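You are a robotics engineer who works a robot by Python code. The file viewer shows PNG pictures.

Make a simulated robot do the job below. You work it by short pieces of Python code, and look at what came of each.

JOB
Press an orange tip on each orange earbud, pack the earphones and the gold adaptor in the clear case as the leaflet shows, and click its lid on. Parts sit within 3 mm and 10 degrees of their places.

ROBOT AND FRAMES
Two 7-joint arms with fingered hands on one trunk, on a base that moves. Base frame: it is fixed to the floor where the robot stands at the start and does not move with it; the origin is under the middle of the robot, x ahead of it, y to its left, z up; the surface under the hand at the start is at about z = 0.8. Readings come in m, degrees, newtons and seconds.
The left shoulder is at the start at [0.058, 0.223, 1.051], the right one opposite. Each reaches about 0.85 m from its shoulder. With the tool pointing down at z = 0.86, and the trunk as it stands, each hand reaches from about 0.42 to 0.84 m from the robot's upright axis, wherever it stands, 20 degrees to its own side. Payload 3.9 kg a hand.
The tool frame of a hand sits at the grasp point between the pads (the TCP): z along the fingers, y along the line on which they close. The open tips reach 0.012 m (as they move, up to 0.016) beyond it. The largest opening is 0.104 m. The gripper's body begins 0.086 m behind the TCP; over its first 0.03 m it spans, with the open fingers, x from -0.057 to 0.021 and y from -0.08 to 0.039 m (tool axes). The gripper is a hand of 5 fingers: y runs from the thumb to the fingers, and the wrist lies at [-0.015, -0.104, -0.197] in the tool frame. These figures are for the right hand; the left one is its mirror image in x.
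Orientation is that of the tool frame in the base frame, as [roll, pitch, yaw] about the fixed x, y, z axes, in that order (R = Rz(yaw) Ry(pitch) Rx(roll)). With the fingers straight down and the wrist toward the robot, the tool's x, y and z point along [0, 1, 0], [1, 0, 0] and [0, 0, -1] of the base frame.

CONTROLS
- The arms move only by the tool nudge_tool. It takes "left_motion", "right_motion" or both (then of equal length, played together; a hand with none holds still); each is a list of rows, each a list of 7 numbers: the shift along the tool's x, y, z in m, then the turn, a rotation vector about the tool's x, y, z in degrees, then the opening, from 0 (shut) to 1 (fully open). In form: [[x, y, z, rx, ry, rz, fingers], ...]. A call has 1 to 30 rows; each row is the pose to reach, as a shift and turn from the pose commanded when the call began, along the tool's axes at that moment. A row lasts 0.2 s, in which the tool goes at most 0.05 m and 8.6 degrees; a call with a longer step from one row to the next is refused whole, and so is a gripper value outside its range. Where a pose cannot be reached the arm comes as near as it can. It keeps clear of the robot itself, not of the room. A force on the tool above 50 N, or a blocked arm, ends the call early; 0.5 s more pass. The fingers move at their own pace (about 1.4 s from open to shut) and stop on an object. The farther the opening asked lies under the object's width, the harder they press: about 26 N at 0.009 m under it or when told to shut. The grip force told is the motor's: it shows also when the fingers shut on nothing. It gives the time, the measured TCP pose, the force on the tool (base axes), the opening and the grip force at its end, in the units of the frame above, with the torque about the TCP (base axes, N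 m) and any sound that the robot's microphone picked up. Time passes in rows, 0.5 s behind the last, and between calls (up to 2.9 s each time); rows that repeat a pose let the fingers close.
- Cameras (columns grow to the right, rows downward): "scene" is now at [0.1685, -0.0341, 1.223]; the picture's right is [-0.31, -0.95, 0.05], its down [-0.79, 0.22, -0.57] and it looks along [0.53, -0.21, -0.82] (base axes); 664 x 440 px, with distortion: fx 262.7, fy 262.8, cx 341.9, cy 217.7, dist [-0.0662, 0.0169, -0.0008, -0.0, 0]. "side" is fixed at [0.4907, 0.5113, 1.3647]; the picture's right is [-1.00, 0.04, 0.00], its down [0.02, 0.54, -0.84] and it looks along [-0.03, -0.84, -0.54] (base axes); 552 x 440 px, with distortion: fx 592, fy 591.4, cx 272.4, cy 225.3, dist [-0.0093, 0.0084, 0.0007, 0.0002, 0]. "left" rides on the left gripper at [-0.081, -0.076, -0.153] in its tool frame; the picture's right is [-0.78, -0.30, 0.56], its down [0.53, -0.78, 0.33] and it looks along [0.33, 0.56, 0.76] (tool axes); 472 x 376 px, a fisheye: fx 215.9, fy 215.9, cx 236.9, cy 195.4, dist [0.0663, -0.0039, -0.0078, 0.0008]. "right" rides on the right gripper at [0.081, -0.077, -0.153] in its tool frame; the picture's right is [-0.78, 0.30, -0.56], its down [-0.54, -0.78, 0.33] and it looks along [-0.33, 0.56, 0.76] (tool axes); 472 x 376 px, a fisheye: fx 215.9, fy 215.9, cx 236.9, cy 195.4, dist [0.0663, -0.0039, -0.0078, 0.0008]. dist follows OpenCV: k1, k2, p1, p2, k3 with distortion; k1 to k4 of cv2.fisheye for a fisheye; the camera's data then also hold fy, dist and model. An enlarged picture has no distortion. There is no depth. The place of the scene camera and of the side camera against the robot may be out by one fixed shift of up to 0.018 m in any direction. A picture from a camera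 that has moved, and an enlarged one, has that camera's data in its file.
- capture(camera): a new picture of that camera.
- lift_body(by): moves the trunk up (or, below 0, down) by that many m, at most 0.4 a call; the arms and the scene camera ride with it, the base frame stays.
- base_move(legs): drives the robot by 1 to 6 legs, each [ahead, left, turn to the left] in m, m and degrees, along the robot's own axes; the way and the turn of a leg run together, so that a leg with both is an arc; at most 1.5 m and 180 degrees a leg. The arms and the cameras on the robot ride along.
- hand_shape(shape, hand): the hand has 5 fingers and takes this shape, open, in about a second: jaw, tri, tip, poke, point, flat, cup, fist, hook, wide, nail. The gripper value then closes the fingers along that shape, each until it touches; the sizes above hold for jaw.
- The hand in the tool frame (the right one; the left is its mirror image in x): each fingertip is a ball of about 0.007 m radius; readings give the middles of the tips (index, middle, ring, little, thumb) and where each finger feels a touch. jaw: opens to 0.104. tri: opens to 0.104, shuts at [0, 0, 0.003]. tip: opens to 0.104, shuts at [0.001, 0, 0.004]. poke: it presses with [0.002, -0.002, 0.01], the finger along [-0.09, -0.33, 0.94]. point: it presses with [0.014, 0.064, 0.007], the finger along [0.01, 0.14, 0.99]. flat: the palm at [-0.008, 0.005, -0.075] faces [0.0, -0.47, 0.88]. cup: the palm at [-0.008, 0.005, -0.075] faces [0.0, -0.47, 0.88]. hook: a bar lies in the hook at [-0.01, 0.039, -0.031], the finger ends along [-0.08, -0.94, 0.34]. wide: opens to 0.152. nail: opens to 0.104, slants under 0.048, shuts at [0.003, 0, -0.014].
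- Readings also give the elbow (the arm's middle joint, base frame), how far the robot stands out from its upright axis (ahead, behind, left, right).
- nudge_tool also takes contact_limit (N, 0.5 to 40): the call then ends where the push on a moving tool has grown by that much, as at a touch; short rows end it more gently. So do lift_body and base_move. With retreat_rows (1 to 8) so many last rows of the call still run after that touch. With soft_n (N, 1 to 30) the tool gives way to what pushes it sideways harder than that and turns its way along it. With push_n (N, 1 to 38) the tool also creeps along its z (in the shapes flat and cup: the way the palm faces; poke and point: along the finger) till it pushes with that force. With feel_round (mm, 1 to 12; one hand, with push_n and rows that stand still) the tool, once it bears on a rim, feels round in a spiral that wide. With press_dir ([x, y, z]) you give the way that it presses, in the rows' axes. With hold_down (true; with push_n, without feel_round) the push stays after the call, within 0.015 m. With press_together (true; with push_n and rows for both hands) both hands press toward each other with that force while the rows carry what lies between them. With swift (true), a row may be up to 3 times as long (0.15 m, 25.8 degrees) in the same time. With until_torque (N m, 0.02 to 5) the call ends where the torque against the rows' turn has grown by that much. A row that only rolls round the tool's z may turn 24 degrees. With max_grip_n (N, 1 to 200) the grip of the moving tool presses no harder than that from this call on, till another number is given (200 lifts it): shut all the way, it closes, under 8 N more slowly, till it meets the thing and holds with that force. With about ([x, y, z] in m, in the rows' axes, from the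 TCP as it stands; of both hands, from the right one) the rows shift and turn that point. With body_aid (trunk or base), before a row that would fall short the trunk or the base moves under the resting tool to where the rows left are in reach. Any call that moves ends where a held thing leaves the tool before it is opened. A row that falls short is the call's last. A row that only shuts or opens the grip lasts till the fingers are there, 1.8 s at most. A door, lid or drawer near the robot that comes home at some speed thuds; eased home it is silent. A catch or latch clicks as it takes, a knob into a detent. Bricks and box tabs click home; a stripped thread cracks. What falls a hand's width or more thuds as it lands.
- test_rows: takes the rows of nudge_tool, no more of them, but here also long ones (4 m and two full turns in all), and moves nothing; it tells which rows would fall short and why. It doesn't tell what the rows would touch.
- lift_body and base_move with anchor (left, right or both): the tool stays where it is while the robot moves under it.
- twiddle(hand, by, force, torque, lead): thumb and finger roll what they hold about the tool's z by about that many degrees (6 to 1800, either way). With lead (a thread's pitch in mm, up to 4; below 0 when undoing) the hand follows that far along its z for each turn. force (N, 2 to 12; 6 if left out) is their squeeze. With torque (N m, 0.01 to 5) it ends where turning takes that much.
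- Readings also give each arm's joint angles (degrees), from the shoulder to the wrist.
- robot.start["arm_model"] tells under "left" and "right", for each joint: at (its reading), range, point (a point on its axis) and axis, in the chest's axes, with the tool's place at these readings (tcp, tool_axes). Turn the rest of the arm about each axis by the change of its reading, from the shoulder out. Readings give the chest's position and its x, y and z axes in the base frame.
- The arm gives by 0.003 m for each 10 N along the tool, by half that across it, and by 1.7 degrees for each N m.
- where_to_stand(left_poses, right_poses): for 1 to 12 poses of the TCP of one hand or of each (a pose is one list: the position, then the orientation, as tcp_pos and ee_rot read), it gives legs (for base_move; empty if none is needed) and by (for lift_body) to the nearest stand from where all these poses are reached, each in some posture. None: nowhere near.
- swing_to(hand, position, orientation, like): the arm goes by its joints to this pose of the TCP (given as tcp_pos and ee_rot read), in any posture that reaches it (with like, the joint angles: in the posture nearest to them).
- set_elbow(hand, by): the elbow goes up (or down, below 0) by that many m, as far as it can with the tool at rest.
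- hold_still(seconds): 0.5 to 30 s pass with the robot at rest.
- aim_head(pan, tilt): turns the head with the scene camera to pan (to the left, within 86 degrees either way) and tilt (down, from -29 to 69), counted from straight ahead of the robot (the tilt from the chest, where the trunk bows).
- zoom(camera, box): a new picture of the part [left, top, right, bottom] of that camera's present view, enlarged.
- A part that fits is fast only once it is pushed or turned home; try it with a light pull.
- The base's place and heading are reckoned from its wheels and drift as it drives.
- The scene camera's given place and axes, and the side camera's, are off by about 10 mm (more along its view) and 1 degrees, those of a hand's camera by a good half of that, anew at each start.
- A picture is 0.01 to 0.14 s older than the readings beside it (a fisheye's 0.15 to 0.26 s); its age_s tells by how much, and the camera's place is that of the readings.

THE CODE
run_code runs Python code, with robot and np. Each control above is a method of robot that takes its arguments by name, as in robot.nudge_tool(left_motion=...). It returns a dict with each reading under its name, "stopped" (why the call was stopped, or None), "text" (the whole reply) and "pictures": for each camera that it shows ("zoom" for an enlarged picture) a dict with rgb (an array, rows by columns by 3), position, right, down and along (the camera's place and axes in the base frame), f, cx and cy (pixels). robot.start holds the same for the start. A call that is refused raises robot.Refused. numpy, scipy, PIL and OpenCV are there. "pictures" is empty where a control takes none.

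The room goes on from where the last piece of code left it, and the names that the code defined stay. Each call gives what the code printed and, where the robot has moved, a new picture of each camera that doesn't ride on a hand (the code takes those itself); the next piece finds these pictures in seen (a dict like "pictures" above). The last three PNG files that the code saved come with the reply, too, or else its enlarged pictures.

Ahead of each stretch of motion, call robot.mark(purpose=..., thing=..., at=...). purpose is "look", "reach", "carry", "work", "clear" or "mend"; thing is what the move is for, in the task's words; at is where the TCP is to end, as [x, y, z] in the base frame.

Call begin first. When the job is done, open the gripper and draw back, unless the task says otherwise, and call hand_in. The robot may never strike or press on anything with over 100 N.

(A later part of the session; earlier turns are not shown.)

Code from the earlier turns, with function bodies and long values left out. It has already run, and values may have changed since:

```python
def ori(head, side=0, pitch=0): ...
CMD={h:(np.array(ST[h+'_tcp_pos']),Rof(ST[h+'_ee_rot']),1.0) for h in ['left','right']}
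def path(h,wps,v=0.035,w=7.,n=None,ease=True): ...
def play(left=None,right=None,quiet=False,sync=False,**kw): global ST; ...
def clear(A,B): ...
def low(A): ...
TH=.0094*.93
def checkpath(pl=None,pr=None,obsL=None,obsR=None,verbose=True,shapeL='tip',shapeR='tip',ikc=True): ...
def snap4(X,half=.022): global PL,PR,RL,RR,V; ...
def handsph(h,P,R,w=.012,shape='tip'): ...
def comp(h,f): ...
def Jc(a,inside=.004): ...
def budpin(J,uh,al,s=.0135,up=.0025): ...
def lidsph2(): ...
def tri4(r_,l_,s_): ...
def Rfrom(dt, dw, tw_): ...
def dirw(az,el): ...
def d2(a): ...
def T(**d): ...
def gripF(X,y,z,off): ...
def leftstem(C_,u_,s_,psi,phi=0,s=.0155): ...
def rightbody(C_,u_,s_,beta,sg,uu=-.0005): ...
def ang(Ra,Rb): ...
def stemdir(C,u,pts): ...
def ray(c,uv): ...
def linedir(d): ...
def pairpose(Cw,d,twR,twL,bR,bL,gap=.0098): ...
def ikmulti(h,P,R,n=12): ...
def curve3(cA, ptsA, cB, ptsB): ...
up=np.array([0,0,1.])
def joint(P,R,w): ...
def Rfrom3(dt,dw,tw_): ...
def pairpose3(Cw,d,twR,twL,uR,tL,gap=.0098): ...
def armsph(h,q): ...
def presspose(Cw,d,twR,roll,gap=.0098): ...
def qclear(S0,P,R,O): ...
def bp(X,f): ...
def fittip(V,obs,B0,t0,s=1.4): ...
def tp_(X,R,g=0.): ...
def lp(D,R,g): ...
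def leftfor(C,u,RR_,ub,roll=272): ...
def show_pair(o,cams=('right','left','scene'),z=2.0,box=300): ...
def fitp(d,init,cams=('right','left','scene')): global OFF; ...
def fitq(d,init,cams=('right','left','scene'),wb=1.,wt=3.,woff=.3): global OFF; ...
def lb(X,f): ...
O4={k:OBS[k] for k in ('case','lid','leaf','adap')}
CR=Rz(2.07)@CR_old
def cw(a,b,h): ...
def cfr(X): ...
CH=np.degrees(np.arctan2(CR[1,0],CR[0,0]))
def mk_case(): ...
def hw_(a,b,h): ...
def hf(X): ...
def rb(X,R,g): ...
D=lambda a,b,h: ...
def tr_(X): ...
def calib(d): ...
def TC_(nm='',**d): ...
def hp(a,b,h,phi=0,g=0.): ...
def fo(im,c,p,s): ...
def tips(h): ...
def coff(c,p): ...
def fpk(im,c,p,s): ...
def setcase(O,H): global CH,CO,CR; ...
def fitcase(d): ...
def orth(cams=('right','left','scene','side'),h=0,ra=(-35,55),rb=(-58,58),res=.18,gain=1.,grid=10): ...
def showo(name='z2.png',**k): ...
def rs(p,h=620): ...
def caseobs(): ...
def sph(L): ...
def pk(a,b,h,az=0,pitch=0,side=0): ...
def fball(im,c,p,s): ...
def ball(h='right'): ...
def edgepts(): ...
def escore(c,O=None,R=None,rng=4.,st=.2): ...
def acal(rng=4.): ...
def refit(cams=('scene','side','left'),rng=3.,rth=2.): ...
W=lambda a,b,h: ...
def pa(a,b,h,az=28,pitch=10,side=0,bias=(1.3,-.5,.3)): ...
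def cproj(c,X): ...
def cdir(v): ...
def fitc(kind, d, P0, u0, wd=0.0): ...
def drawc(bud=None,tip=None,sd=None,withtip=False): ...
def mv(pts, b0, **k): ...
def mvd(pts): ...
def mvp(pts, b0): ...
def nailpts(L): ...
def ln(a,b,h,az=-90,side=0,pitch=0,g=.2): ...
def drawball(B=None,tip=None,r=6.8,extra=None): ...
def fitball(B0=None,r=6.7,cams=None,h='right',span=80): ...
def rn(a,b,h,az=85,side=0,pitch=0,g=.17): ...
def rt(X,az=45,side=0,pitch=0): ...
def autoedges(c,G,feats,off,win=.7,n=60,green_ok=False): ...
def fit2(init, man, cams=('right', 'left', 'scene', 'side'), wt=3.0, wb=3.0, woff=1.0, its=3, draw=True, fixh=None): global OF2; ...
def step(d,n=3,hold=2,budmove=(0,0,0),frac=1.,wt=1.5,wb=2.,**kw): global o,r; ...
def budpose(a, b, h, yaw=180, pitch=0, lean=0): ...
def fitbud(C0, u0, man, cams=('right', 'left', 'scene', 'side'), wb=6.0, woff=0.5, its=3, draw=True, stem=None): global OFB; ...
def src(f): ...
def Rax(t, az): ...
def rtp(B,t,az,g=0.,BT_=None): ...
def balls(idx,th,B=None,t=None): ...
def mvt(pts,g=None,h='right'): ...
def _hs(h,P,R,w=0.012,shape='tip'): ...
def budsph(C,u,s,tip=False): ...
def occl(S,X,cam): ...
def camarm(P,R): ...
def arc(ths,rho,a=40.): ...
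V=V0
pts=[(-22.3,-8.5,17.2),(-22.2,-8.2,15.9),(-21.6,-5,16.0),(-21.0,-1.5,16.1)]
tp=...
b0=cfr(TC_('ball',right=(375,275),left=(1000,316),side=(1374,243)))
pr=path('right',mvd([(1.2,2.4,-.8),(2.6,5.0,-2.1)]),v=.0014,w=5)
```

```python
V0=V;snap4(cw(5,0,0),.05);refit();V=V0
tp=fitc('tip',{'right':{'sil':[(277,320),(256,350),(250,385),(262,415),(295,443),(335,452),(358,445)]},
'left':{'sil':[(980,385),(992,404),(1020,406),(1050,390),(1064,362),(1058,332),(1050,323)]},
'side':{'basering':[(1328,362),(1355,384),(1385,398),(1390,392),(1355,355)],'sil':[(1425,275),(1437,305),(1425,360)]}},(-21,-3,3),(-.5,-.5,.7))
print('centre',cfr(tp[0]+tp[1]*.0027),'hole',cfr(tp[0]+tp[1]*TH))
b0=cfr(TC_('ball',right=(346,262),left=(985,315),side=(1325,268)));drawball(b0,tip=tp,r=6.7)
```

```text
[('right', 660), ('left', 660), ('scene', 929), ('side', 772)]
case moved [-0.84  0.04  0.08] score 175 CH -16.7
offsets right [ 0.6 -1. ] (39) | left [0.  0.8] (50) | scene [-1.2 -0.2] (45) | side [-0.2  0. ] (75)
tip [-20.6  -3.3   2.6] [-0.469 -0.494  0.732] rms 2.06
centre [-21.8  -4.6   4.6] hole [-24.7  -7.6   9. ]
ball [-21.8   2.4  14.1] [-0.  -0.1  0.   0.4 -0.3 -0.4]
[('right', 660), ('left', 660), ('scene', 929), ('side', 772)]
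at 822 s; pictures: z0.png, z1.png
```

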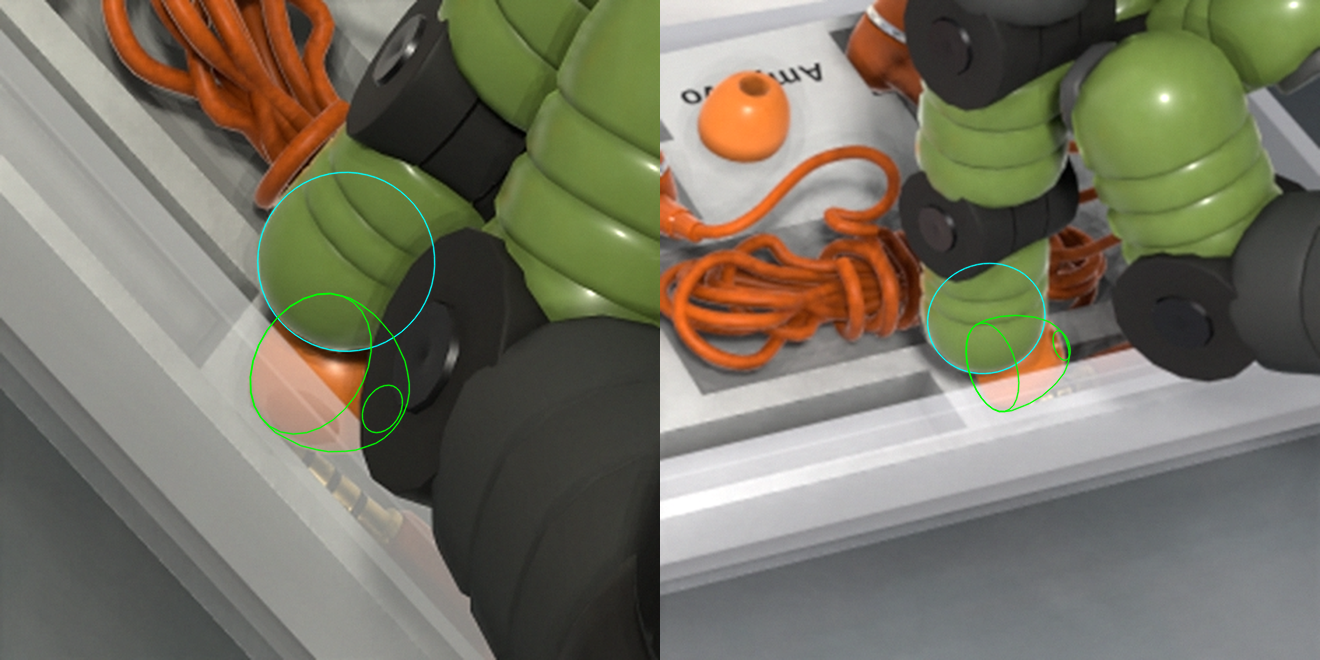

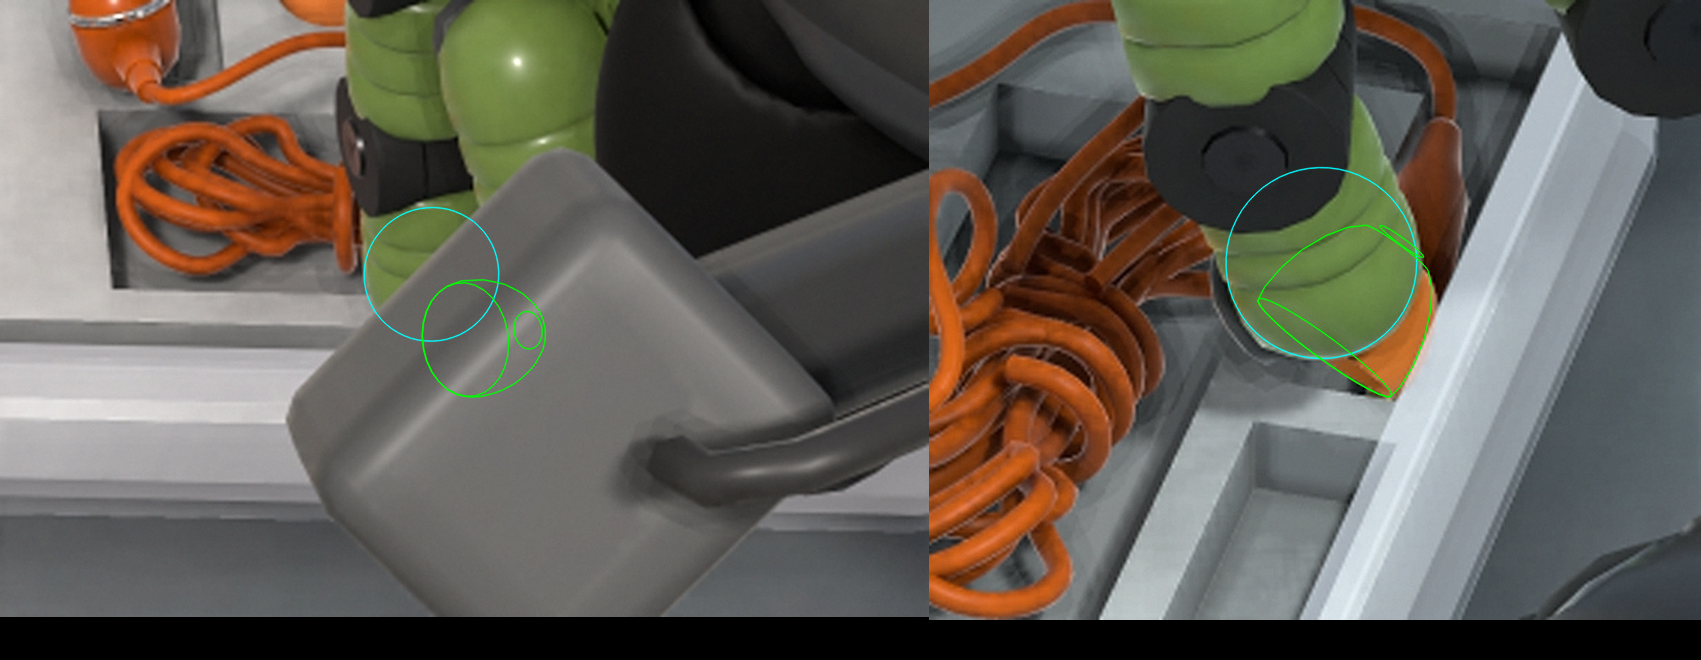

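```python
pr=path('right',mvd([(1.2,2.0,-.9),(2.2,4.2,-1.2)]),v=.0014,w=5)
pr+=[(p[0],p[1],p[2]) for p in mvd([(2.4,5.5,0),(2.4,6.5,3),(2.4,7,7),(2.4,7,12),(2.4,7,16)])]
r=play(right=pr+[pr[-1]]*2,contact_limit=3)
snap4(cw(5,0,0),.05);refit();snap4(cw(-21,-1,6),.02)
```

```text
right [ 0.4729 -0.2389  0.8541] [166.9  -0.1  94.6] dev mm [0.1 1.9 0.5] deg 0.2 F [-0.5, 0.3, 1.1] w 0.0 g 0.1
    q [ 114   71 -111  137   38  -62   77] idx [0.0025, 0.0003, 0.0029] th [0.0051, -0.0031, -0.0405]
  > left_mean force: [-0.2, 0.27, -0.28]
  > right_mean force: [-0.12, -0.02, -0.24]
  > right joints allow a turn about the tool's z of: [100.0, -230.0]
[('right', 660), ('left', 660), ('scene', 929), ('side', 772)]
case moved [-3.53 -1.53  0.73] score 207 CH -16.0
offsets right [0.4 0. ] (47) | left [0.  0.8] (64) | scene [-1.  0.] (52) | side [0.2 0. ] (83)
[('right', 660), ('left', 660), ('scene', 929), ('side', 772)]
at 824 s; pictures: scene, side, z0.png, z1.png
```

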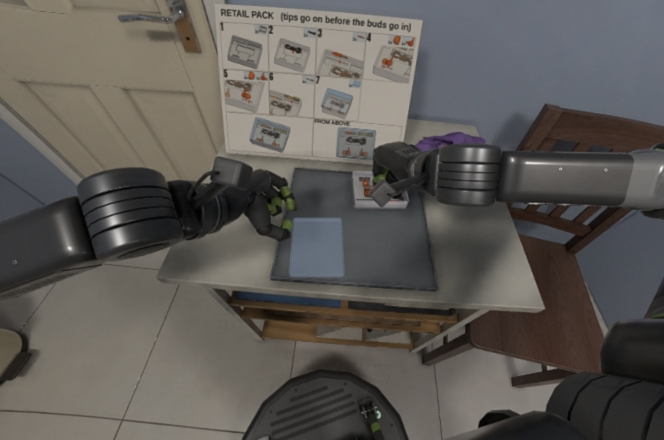

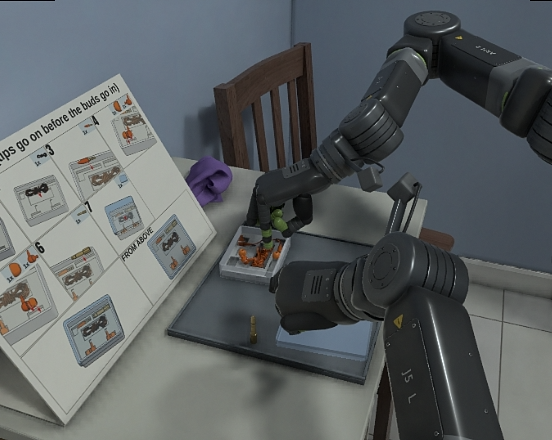

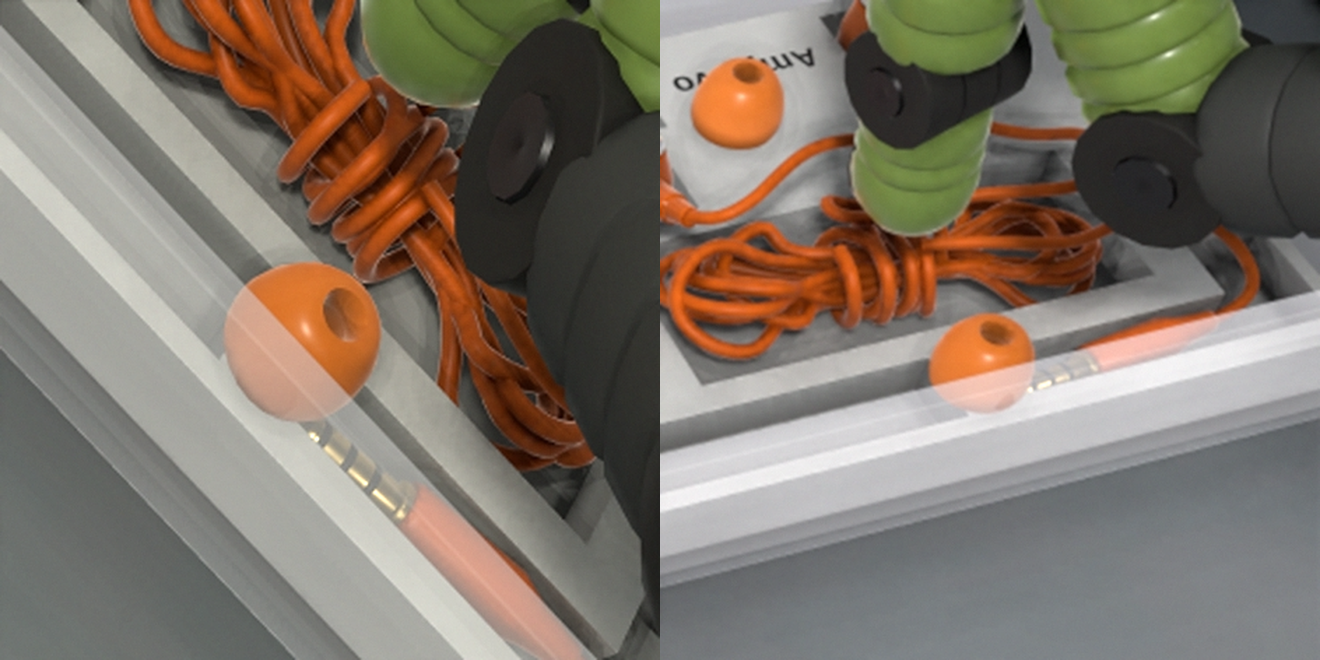

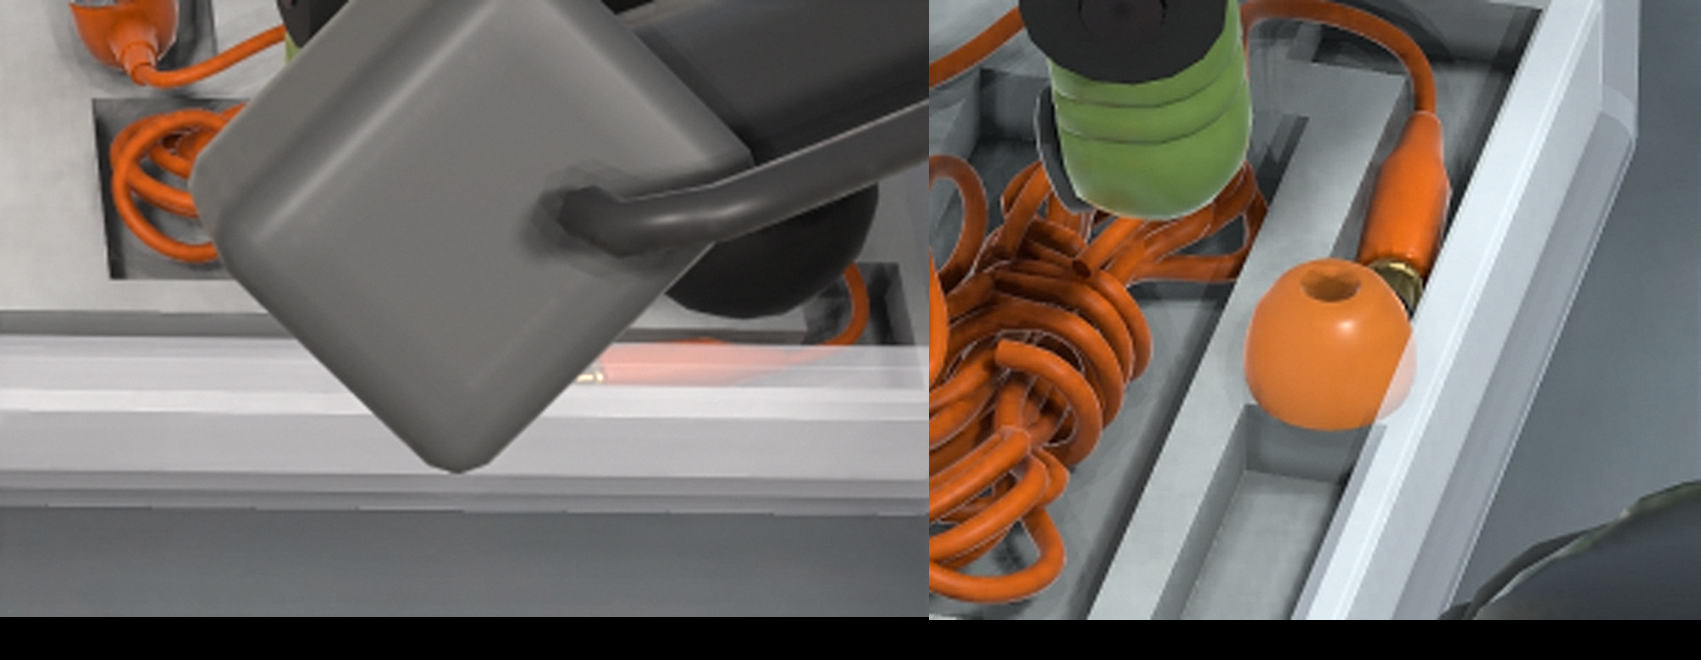

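```python
H=TC_('hole',right=(345,314),left=(995,333),side=(1330,288))
TC_('collar',right=(405,503),left=(1092,361),side=(1393,274),scene=(603,373))
TC_('rear',left=(1218,319),side=(1425,115))
TC_('pin ring',right=(347,457),left=(1054,378))
b0=fitball(ball()+[1,0,0],cams=('right','left','side'))
snap4(cw(-20,-28,0),.02)
```

```text
hole [-21.9  -0.7   8.4] [-0.1 -0.   0.1  0.1 -0.1 -0.1]
collar [-22.6 -17.7  -1.8] [ 0.2  0.5 -0.3  0.4 -0.  -0.4 -0.3 -0.3]
rear [-19.9 -38.7  -2.8] [-0.   0.  -0.  -0.1]
pin ring [-25.1 -10.1   0.4] [ 0.1 -0.1  0.   0.1]
ball seen [-12.6  12.4  30.2] r 6.7 kin [-14.   12.1  29.8] n {'right': 4, 'left': 4, 'side': 3} rms 0.07
[('right', 660), ('left', 660), ('scene', 929), ('side', 772)]
at 824 s; pictures: z0.png, z1.png
```

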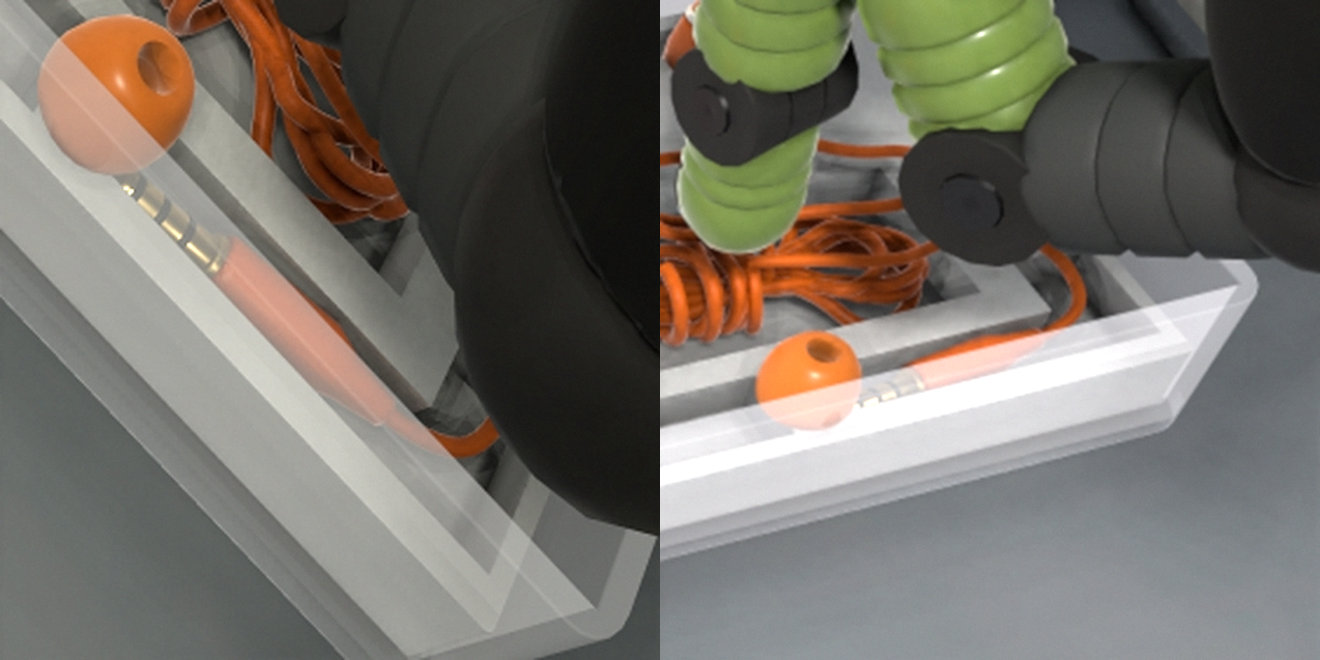

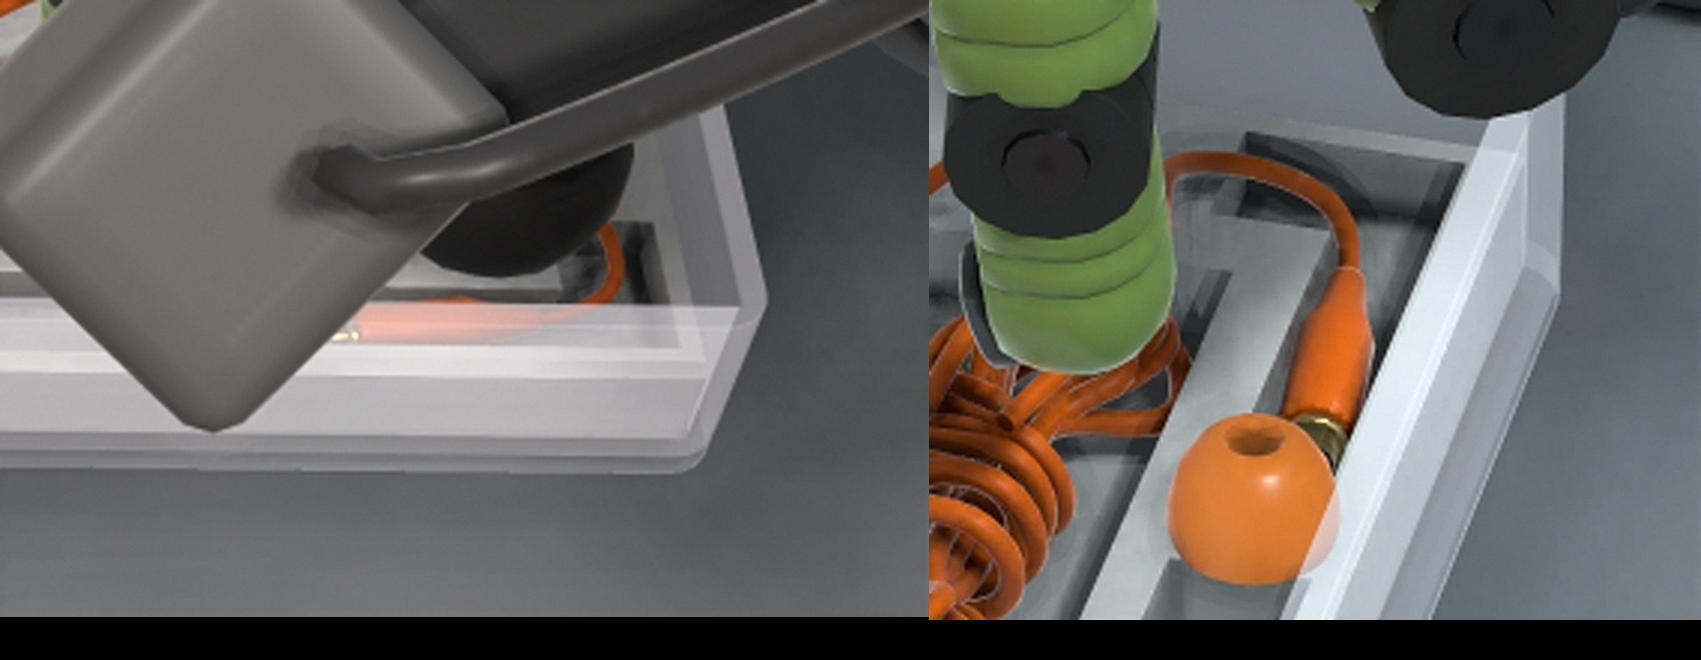

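```python
pts=[(-19,3,23),(-22.2,-.7,18),(-22.2,-.7,16.3)]
pr=path('right',mv(pts,b0),v=.005,w=5)
r=play(right=pr+[pr[-1]]*2,contact_limit=2.5)
snap4(cw(-21,-1,8),.02);acal()
b0=fitball(pts[-1],cams=('right','left','side'));drawball(b0,r=6.7,tip=(cw(-21.9,-.7,0),up))
```

```text
right [ 0.4605 -0.2491  0.8375] [166.9  -0.1  94.6] dev mm [ 0.5  1.6 -2.2] deg 0.2 F [0.7, -0.4, -0.2] w 0.0 g 0.1
    q [ 112   74 -112  138   35  -61   77] idx [0.0025, 0.0003, 0.0029] th [0.0051, -0.0031, -0.0405]
  > left_mean force: [-0.07, 0.06, -0.14]
  > right_mean force: [-0.02, 0.02, -0.48]
  > right joints allow a turn about the tool's z of: [100.0, -230.0]
[('right', 660), ('left', 660), ('scene', 929), ('side', 772)]
offsets right [ 0.  -0.2] (21) | left [0.  0.8] (35) | scene [-1.4  0. ] (29) | side [0.4 0. ] (33)
ball seen [-21.5  -0.8  15.1] r 6.7 kin [-23.7  -0.2  15.8] n {'right': 1, 'left': 10, 'side': 1} rms 0.10
[('right', 660), ('left', 660), ('scene', 929), ('side', 772)]
at 826 s; pictures: scene, side, z0.png, z1.png
```

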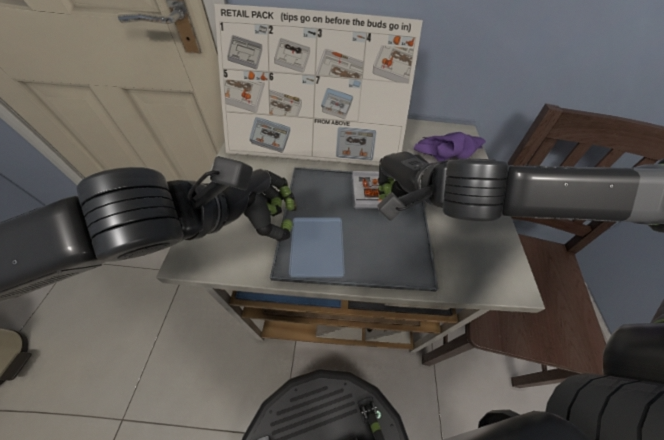

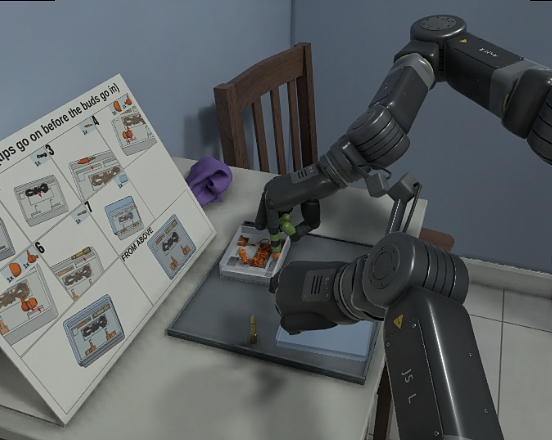

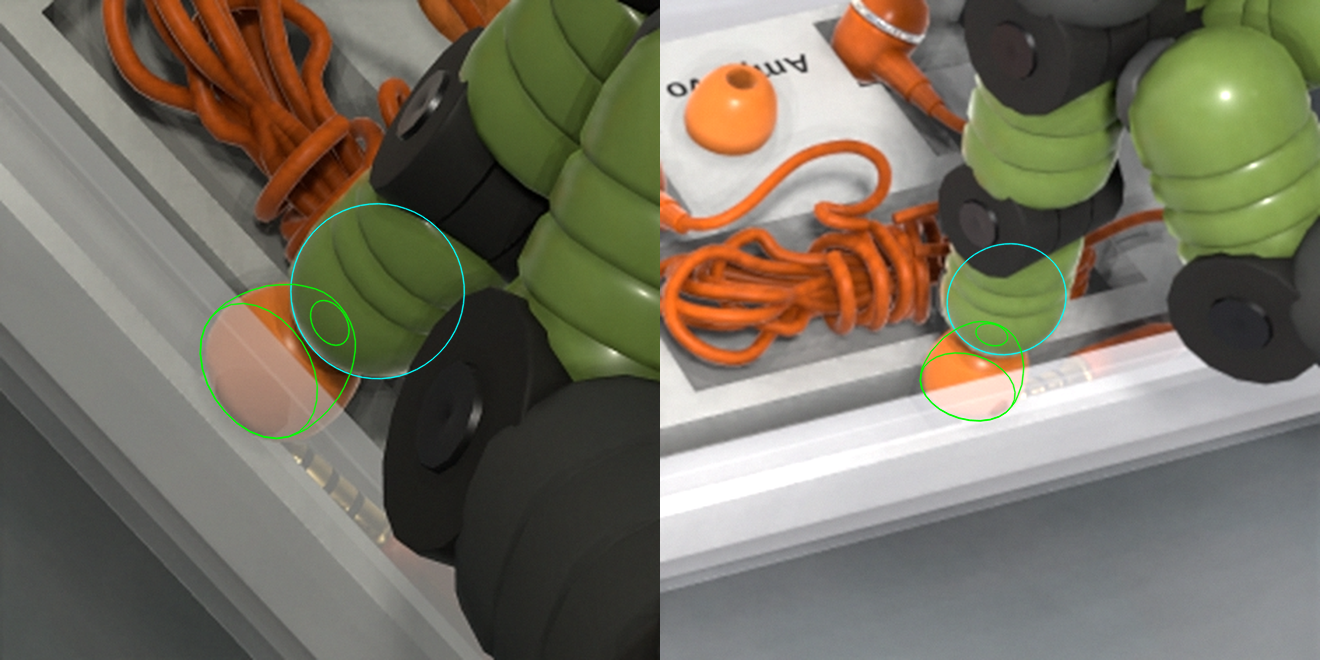

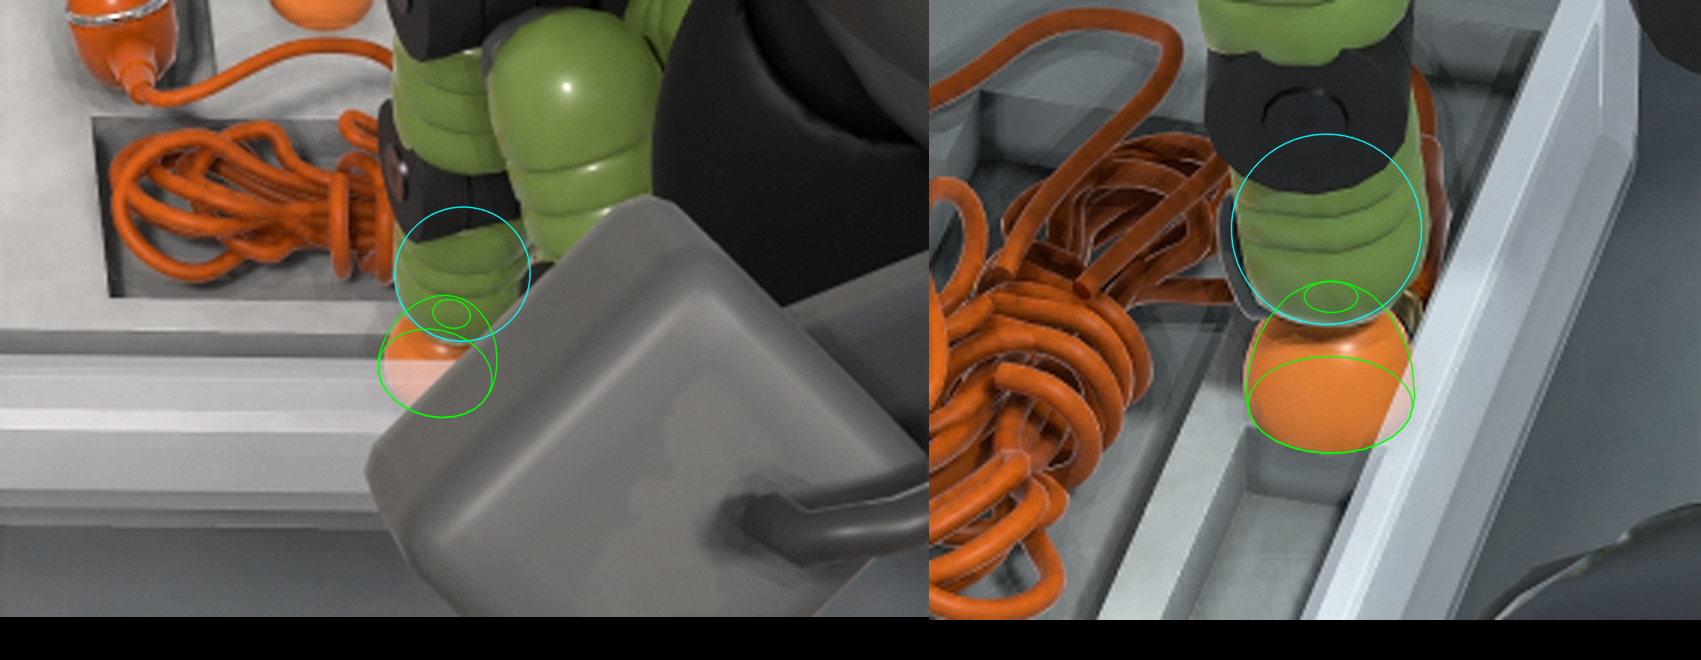

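```python
pts=[(-21.7,-.7,13.3),(-19.5,-.3,13.3),(-17.6,.1,13.3)]
pr=path('right',mv(pts,b0),v=.0012,w=5)
r=play(right=pr+[pr[-1]]*1,contact_limit=3)
snap4(cw(5,0,0),.05);refit();snap4(cw(-21,-1,8),.02)
drawball((-18,0,13.3),r=6.7,tip=(cw(-19,0,0),up))
```

```text
right [ 0.4618 -0.2489  0.8372] [166.9  -0.1  94.6] dev mm [0. 0. 0.] deg 0.0 F [0.1, 0.4, 0.4] w 0.0 g 0.2
    q [ 112   74 -112  138   34  -60   77] idx [0.0025, 0.0003, 0.0029] th [0.0051, -0.0031, -0.0405]
  > right_touch: [[0.0027, 0.0023, 0.0083], -, -, -, -]
  > right joints allow a turn about the tool's z of: [100.0, -230.0]
  > stopped in row 5 (right hand): the force on the tool changed by as much as was asked; the commanded pose now lies on the row's line, as far along as the tool got
STOPPED stopped in row 5 (right hand): the force on the tool changed by as much as was asked; the commanded pose now lies on the row's line, as far along as the tool got
[('right', 660), ('left', 660), ('scene', 929), ('side', 772)]
case moved [-0.02 -0.03 -0.06] score 182 CH -16.0
offsets right [ 1.2 -1.8] (41) | left [0.2 0.6] (50) | scene [-1.2  0. ] (47) | side [0.2 0. ] (78)
[('right', 660), ('left', 660), ('scene', 929), ('side', 772)]
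[('right', 660), ('left', 660), ('scene', 929), ('side', 772)]
at 828 s; pictures: scene, side, z0.png, z1.png
```

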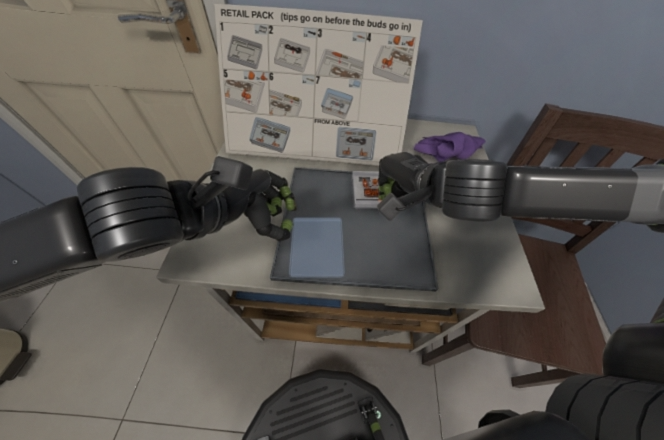

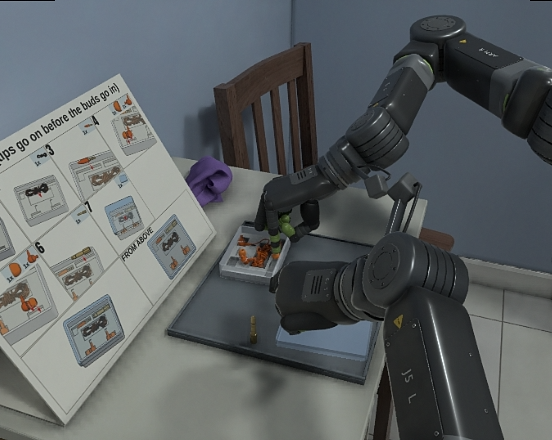

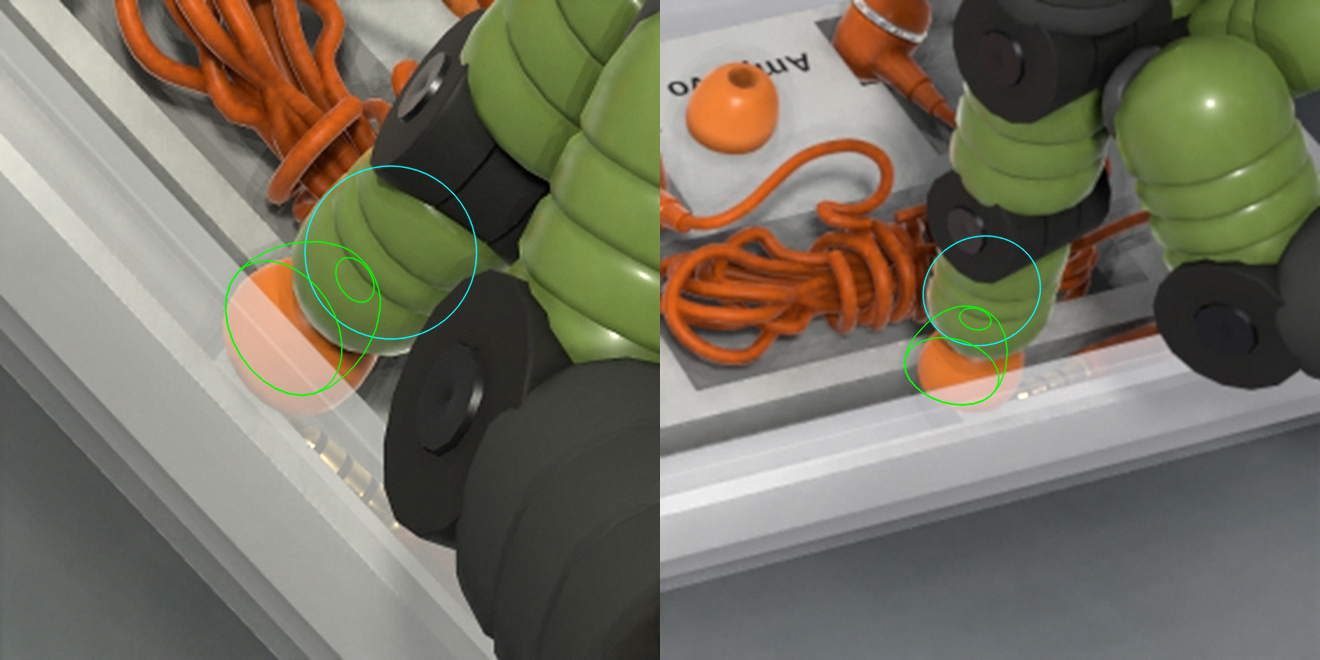

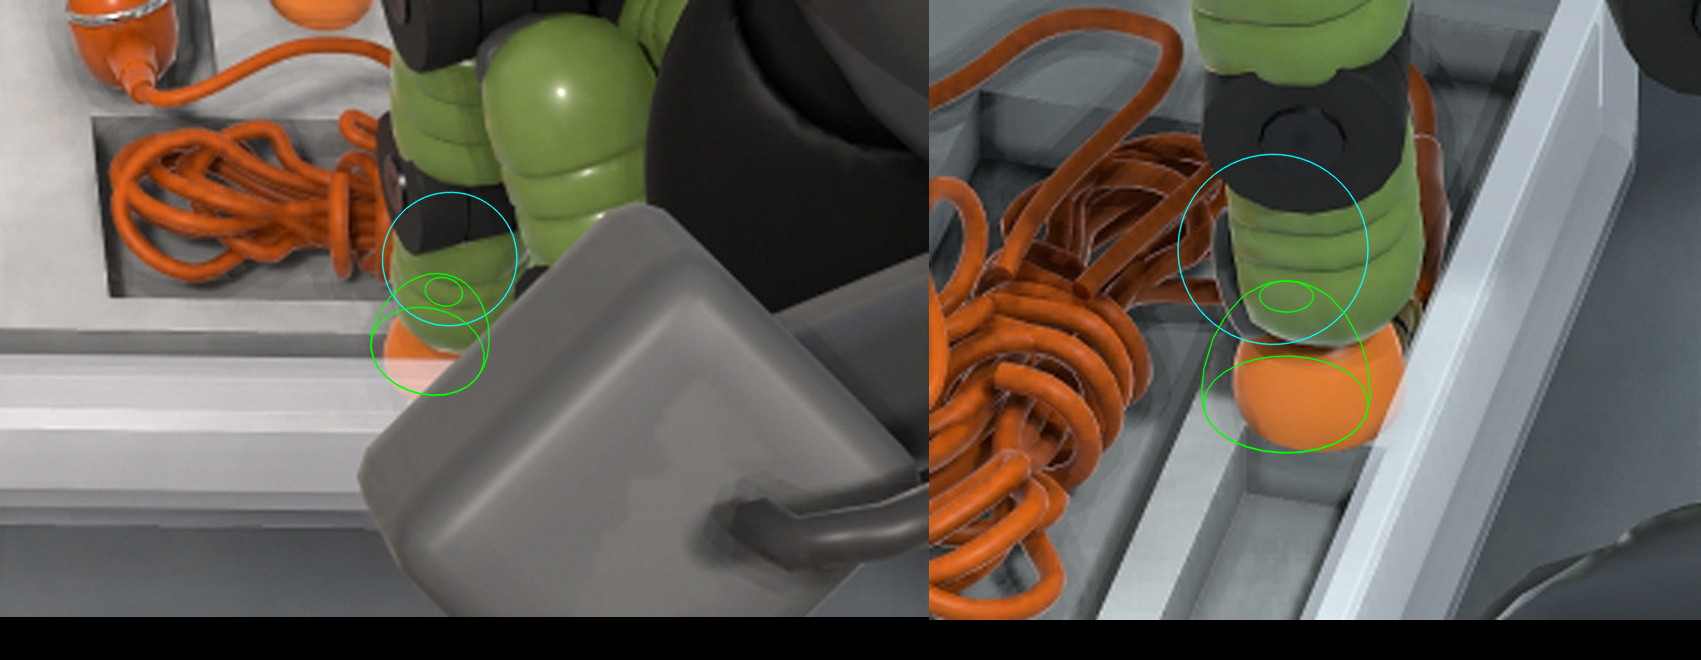

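```python
pr=path('right',mvd([(3.2,.6,0)]),v=.001,w=5)
r=play(right=pr+[pr[-1]]*1,contact_limit=3)
snap4(cw(5,0,0),.05);refit();snap4(cw(-21,-1,8),.02)
drawball((-18,0,13.3),r=6.7,tip=(cw(-19,0,0),up))
```

```text
right [ 0.4641 -0.2501  0.8365] [166.9  -0.1  94.5] dev mm [-0.9 -0.9 -0.7] deg 0.1 F [-0.6, 0.3, -1.3] w 0.0 g 0.1
    q [ 112   74 -112  137   35  -60   77] idx [0.0026, 0.004, 0.0043] th [0.0051, -0.0031, -0.0405]
  > right joints allow a turn about the tool's z of: [100.0, -230.0]
[('right', 660), ('left', 660), ('scene', 929), ('side', 772)]
case moved [0.21 0.14 0.06] score 185 CH -16.0
offsets right [0.6 0. ] (42) | left [-0.2  0.6] (50) | scene [-1.2 -0.2] (48) | side [0.2 0. ] (80)
[('right', 660), ('left', 660), ('scene', 929), ('side', 772)]
[('right', 660), ('left', 660), ('scene', 929), ('side', 772)]
at 829 s; pictures: scene, side, z0.png, z1.png
```

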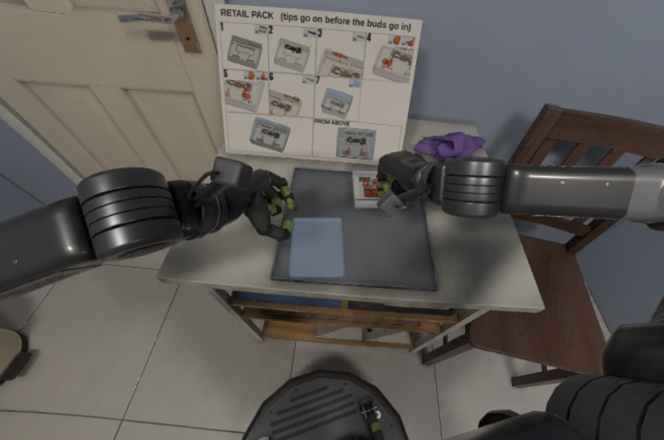

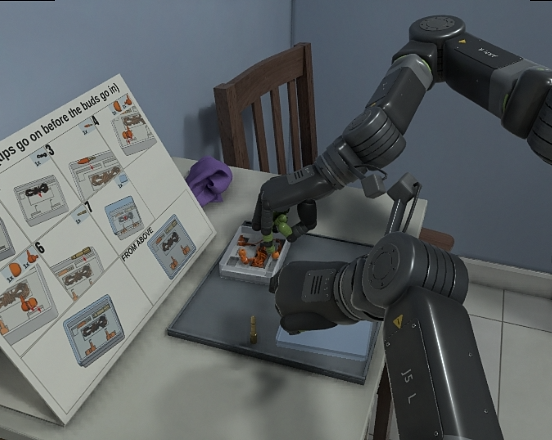

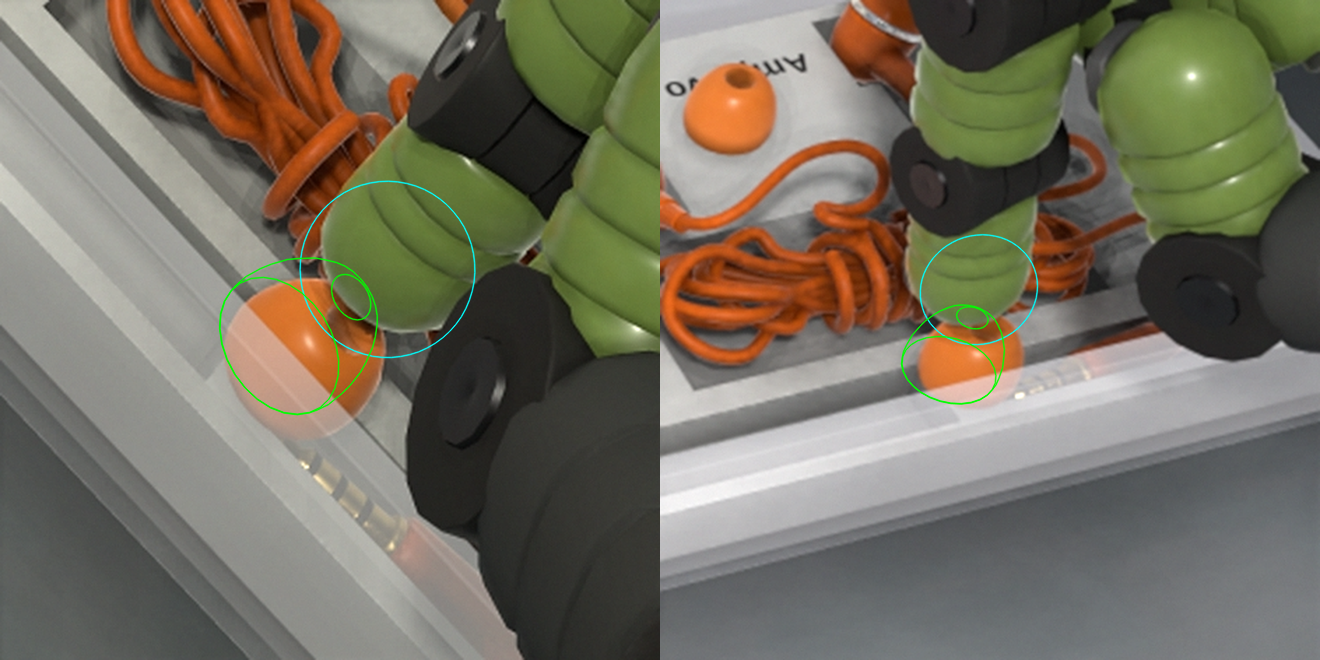

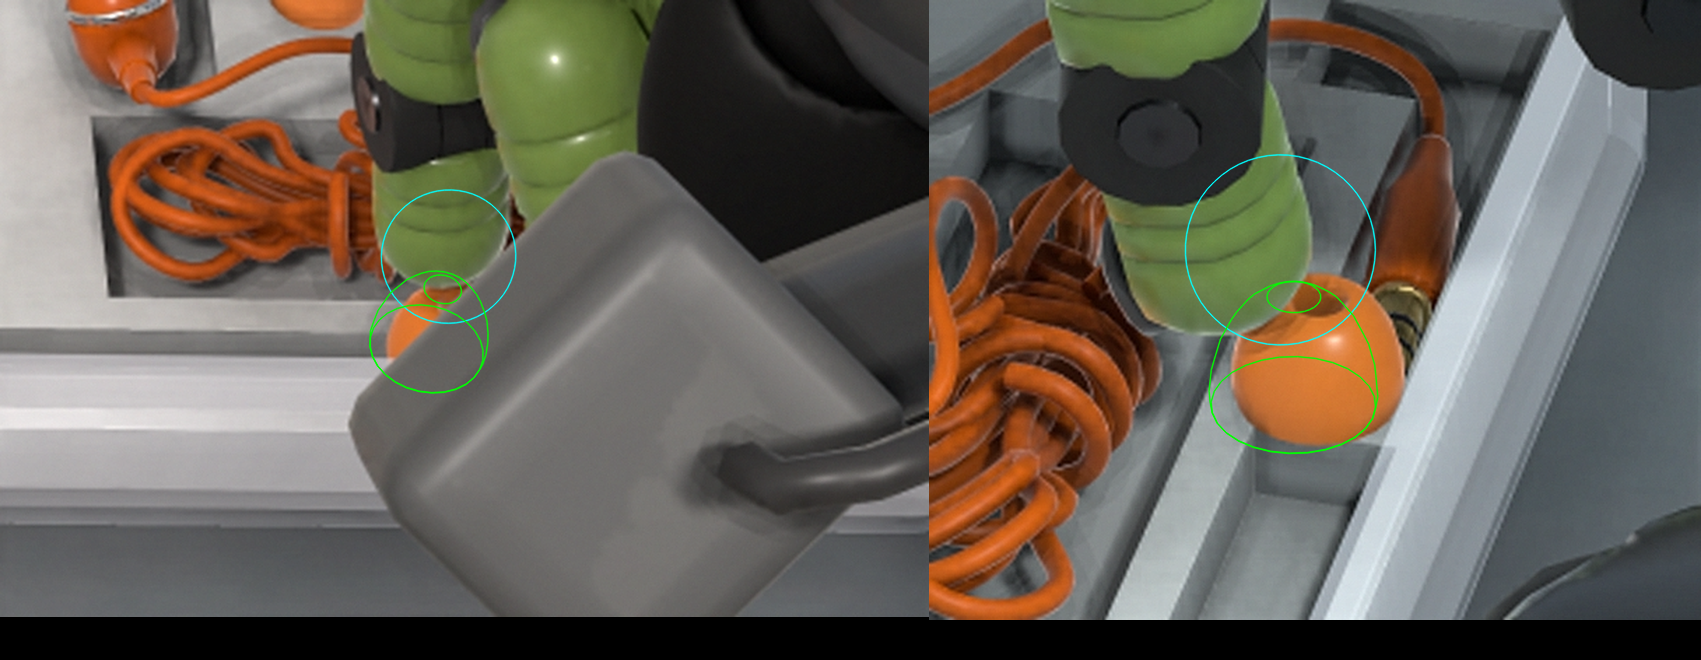

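```python
P,R,g=CMD['right'];e=rtp((32,6,47),(0,0,1),77,1.)
pr=path('right',[(P+CR@np.array([.001,0,.008]),R,1.),(P+CR@np.array([.012,0,.028]),ori(CH+35,0,10),1.),e],v=.014,w=7.2)
obs=dict(O4,budL=budsph((40,-22,1.5),(.1,-.4,.9),(-1,0,.1)),budR=budsph((17.3,30,7.2),(.42,.3,.86),(-1,-.1,.4)))
checkpath(None,pr,None,obs,shapeL='nail',shapeR='poke')
S=handsph('right',e[0],e[1],.104,'tip');print({k:round(float(clear(S,o_)[0]),1) for k,o_ in obs.items()},low(S))
robot.mark(purpose='reach',thing='loose orange tip',at=rtp((32,6,0),(0,0,1),77)[0].tolist())
r=play(right=pr)
ST=robot.hand_shape(shape='nail',hand='right');CMD['right']=(e[0],e[1],1.)
pr=path('right',[rtp((32,6,28),(0,0,1),77,.3),rtp((32,6,14),(0,0,1),77,.17)],v=.012,w=7,n=9)
r=play(right=pr+[pr[-1]]*2)
snap4(cw(20,-10,0),.05);refit();snap4(cw(32,0,12),.032)
```

```text
10 rows {'r-case': (10.8, 0), 'r-lid': (85.2, 0), 'r-leaf': (46.2, 9), 'r-adap': (153.8, 9), 'r-budL': (34.4, 9), 'r-budR': (23.9, 0), 'r-low': (29.3, 0), 'r-ikerr': (-0.0, 9), 'r-margin': (7.4, 0), 'r-tab': (148.0, 9), 'hands': (127.6, 0)} {'left': [83, 32, -73, 126, 52, -65, 90], 'right': [83, 63, -66, 99, 101, -68, -29]}
{'case': 17.8, 'lid': 117.0, 'leaf': 50.2, 'adap': 124.7, 'budL': 30.7, 'budR': 36.1} 41.7
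right [ 0.5179 -0.2578  0.8608] [179.9  -0.3 150.8] dev mm [ 0.1 -1.4 -0.1] deg 0.4 F [-0.1, -0.2, 0.3] w 0.0 g 0.1
    q [ 114   64 -106   99  115  -53  -34] idx [0.0019, 0.0007, 0.003] th [0.0051, -0.0031, -0.0405]
  > right joints allow a turn about the tool's z of: [190.0, -150.0]
right [ 0.517  -0.2581  0.8266] [179.8  -0.3 150.7] dev mm [-0.8 -1.7 -1.3] deg 0.5 F [0.2, 0.5, -0.6] w 0.0172 g 0.0
    q [ 113   64 -110   99  115  -49  -36] idx [0.0023, 0.0141, -0.014] th [0.0014, -0.016, -0.0158]
  > left_mean force: [0.27, 0.03, -0.39]
  > right_mean force: [-0.01, -0.31, 0.18]
  > right joints allow a turn about the tool's z of: [180.0, -150.0]
[('right', 660), ('left', 660), ('scene', 929), ('side', 772)]
case moved [-0.04 -0.26 -0.06] score 237 CH -16.0
offsets right [ 1.2 -2.8] (50) | left [-0.2  0.6] (72) | scene [-1.  0.] (80) | side [0.2 0. ] (81)
[('right', 660), ('left', 660), ('scene', 929), ('side', 772)]
at 835 s; pictures: scene, side, z0.png, z1.png
```

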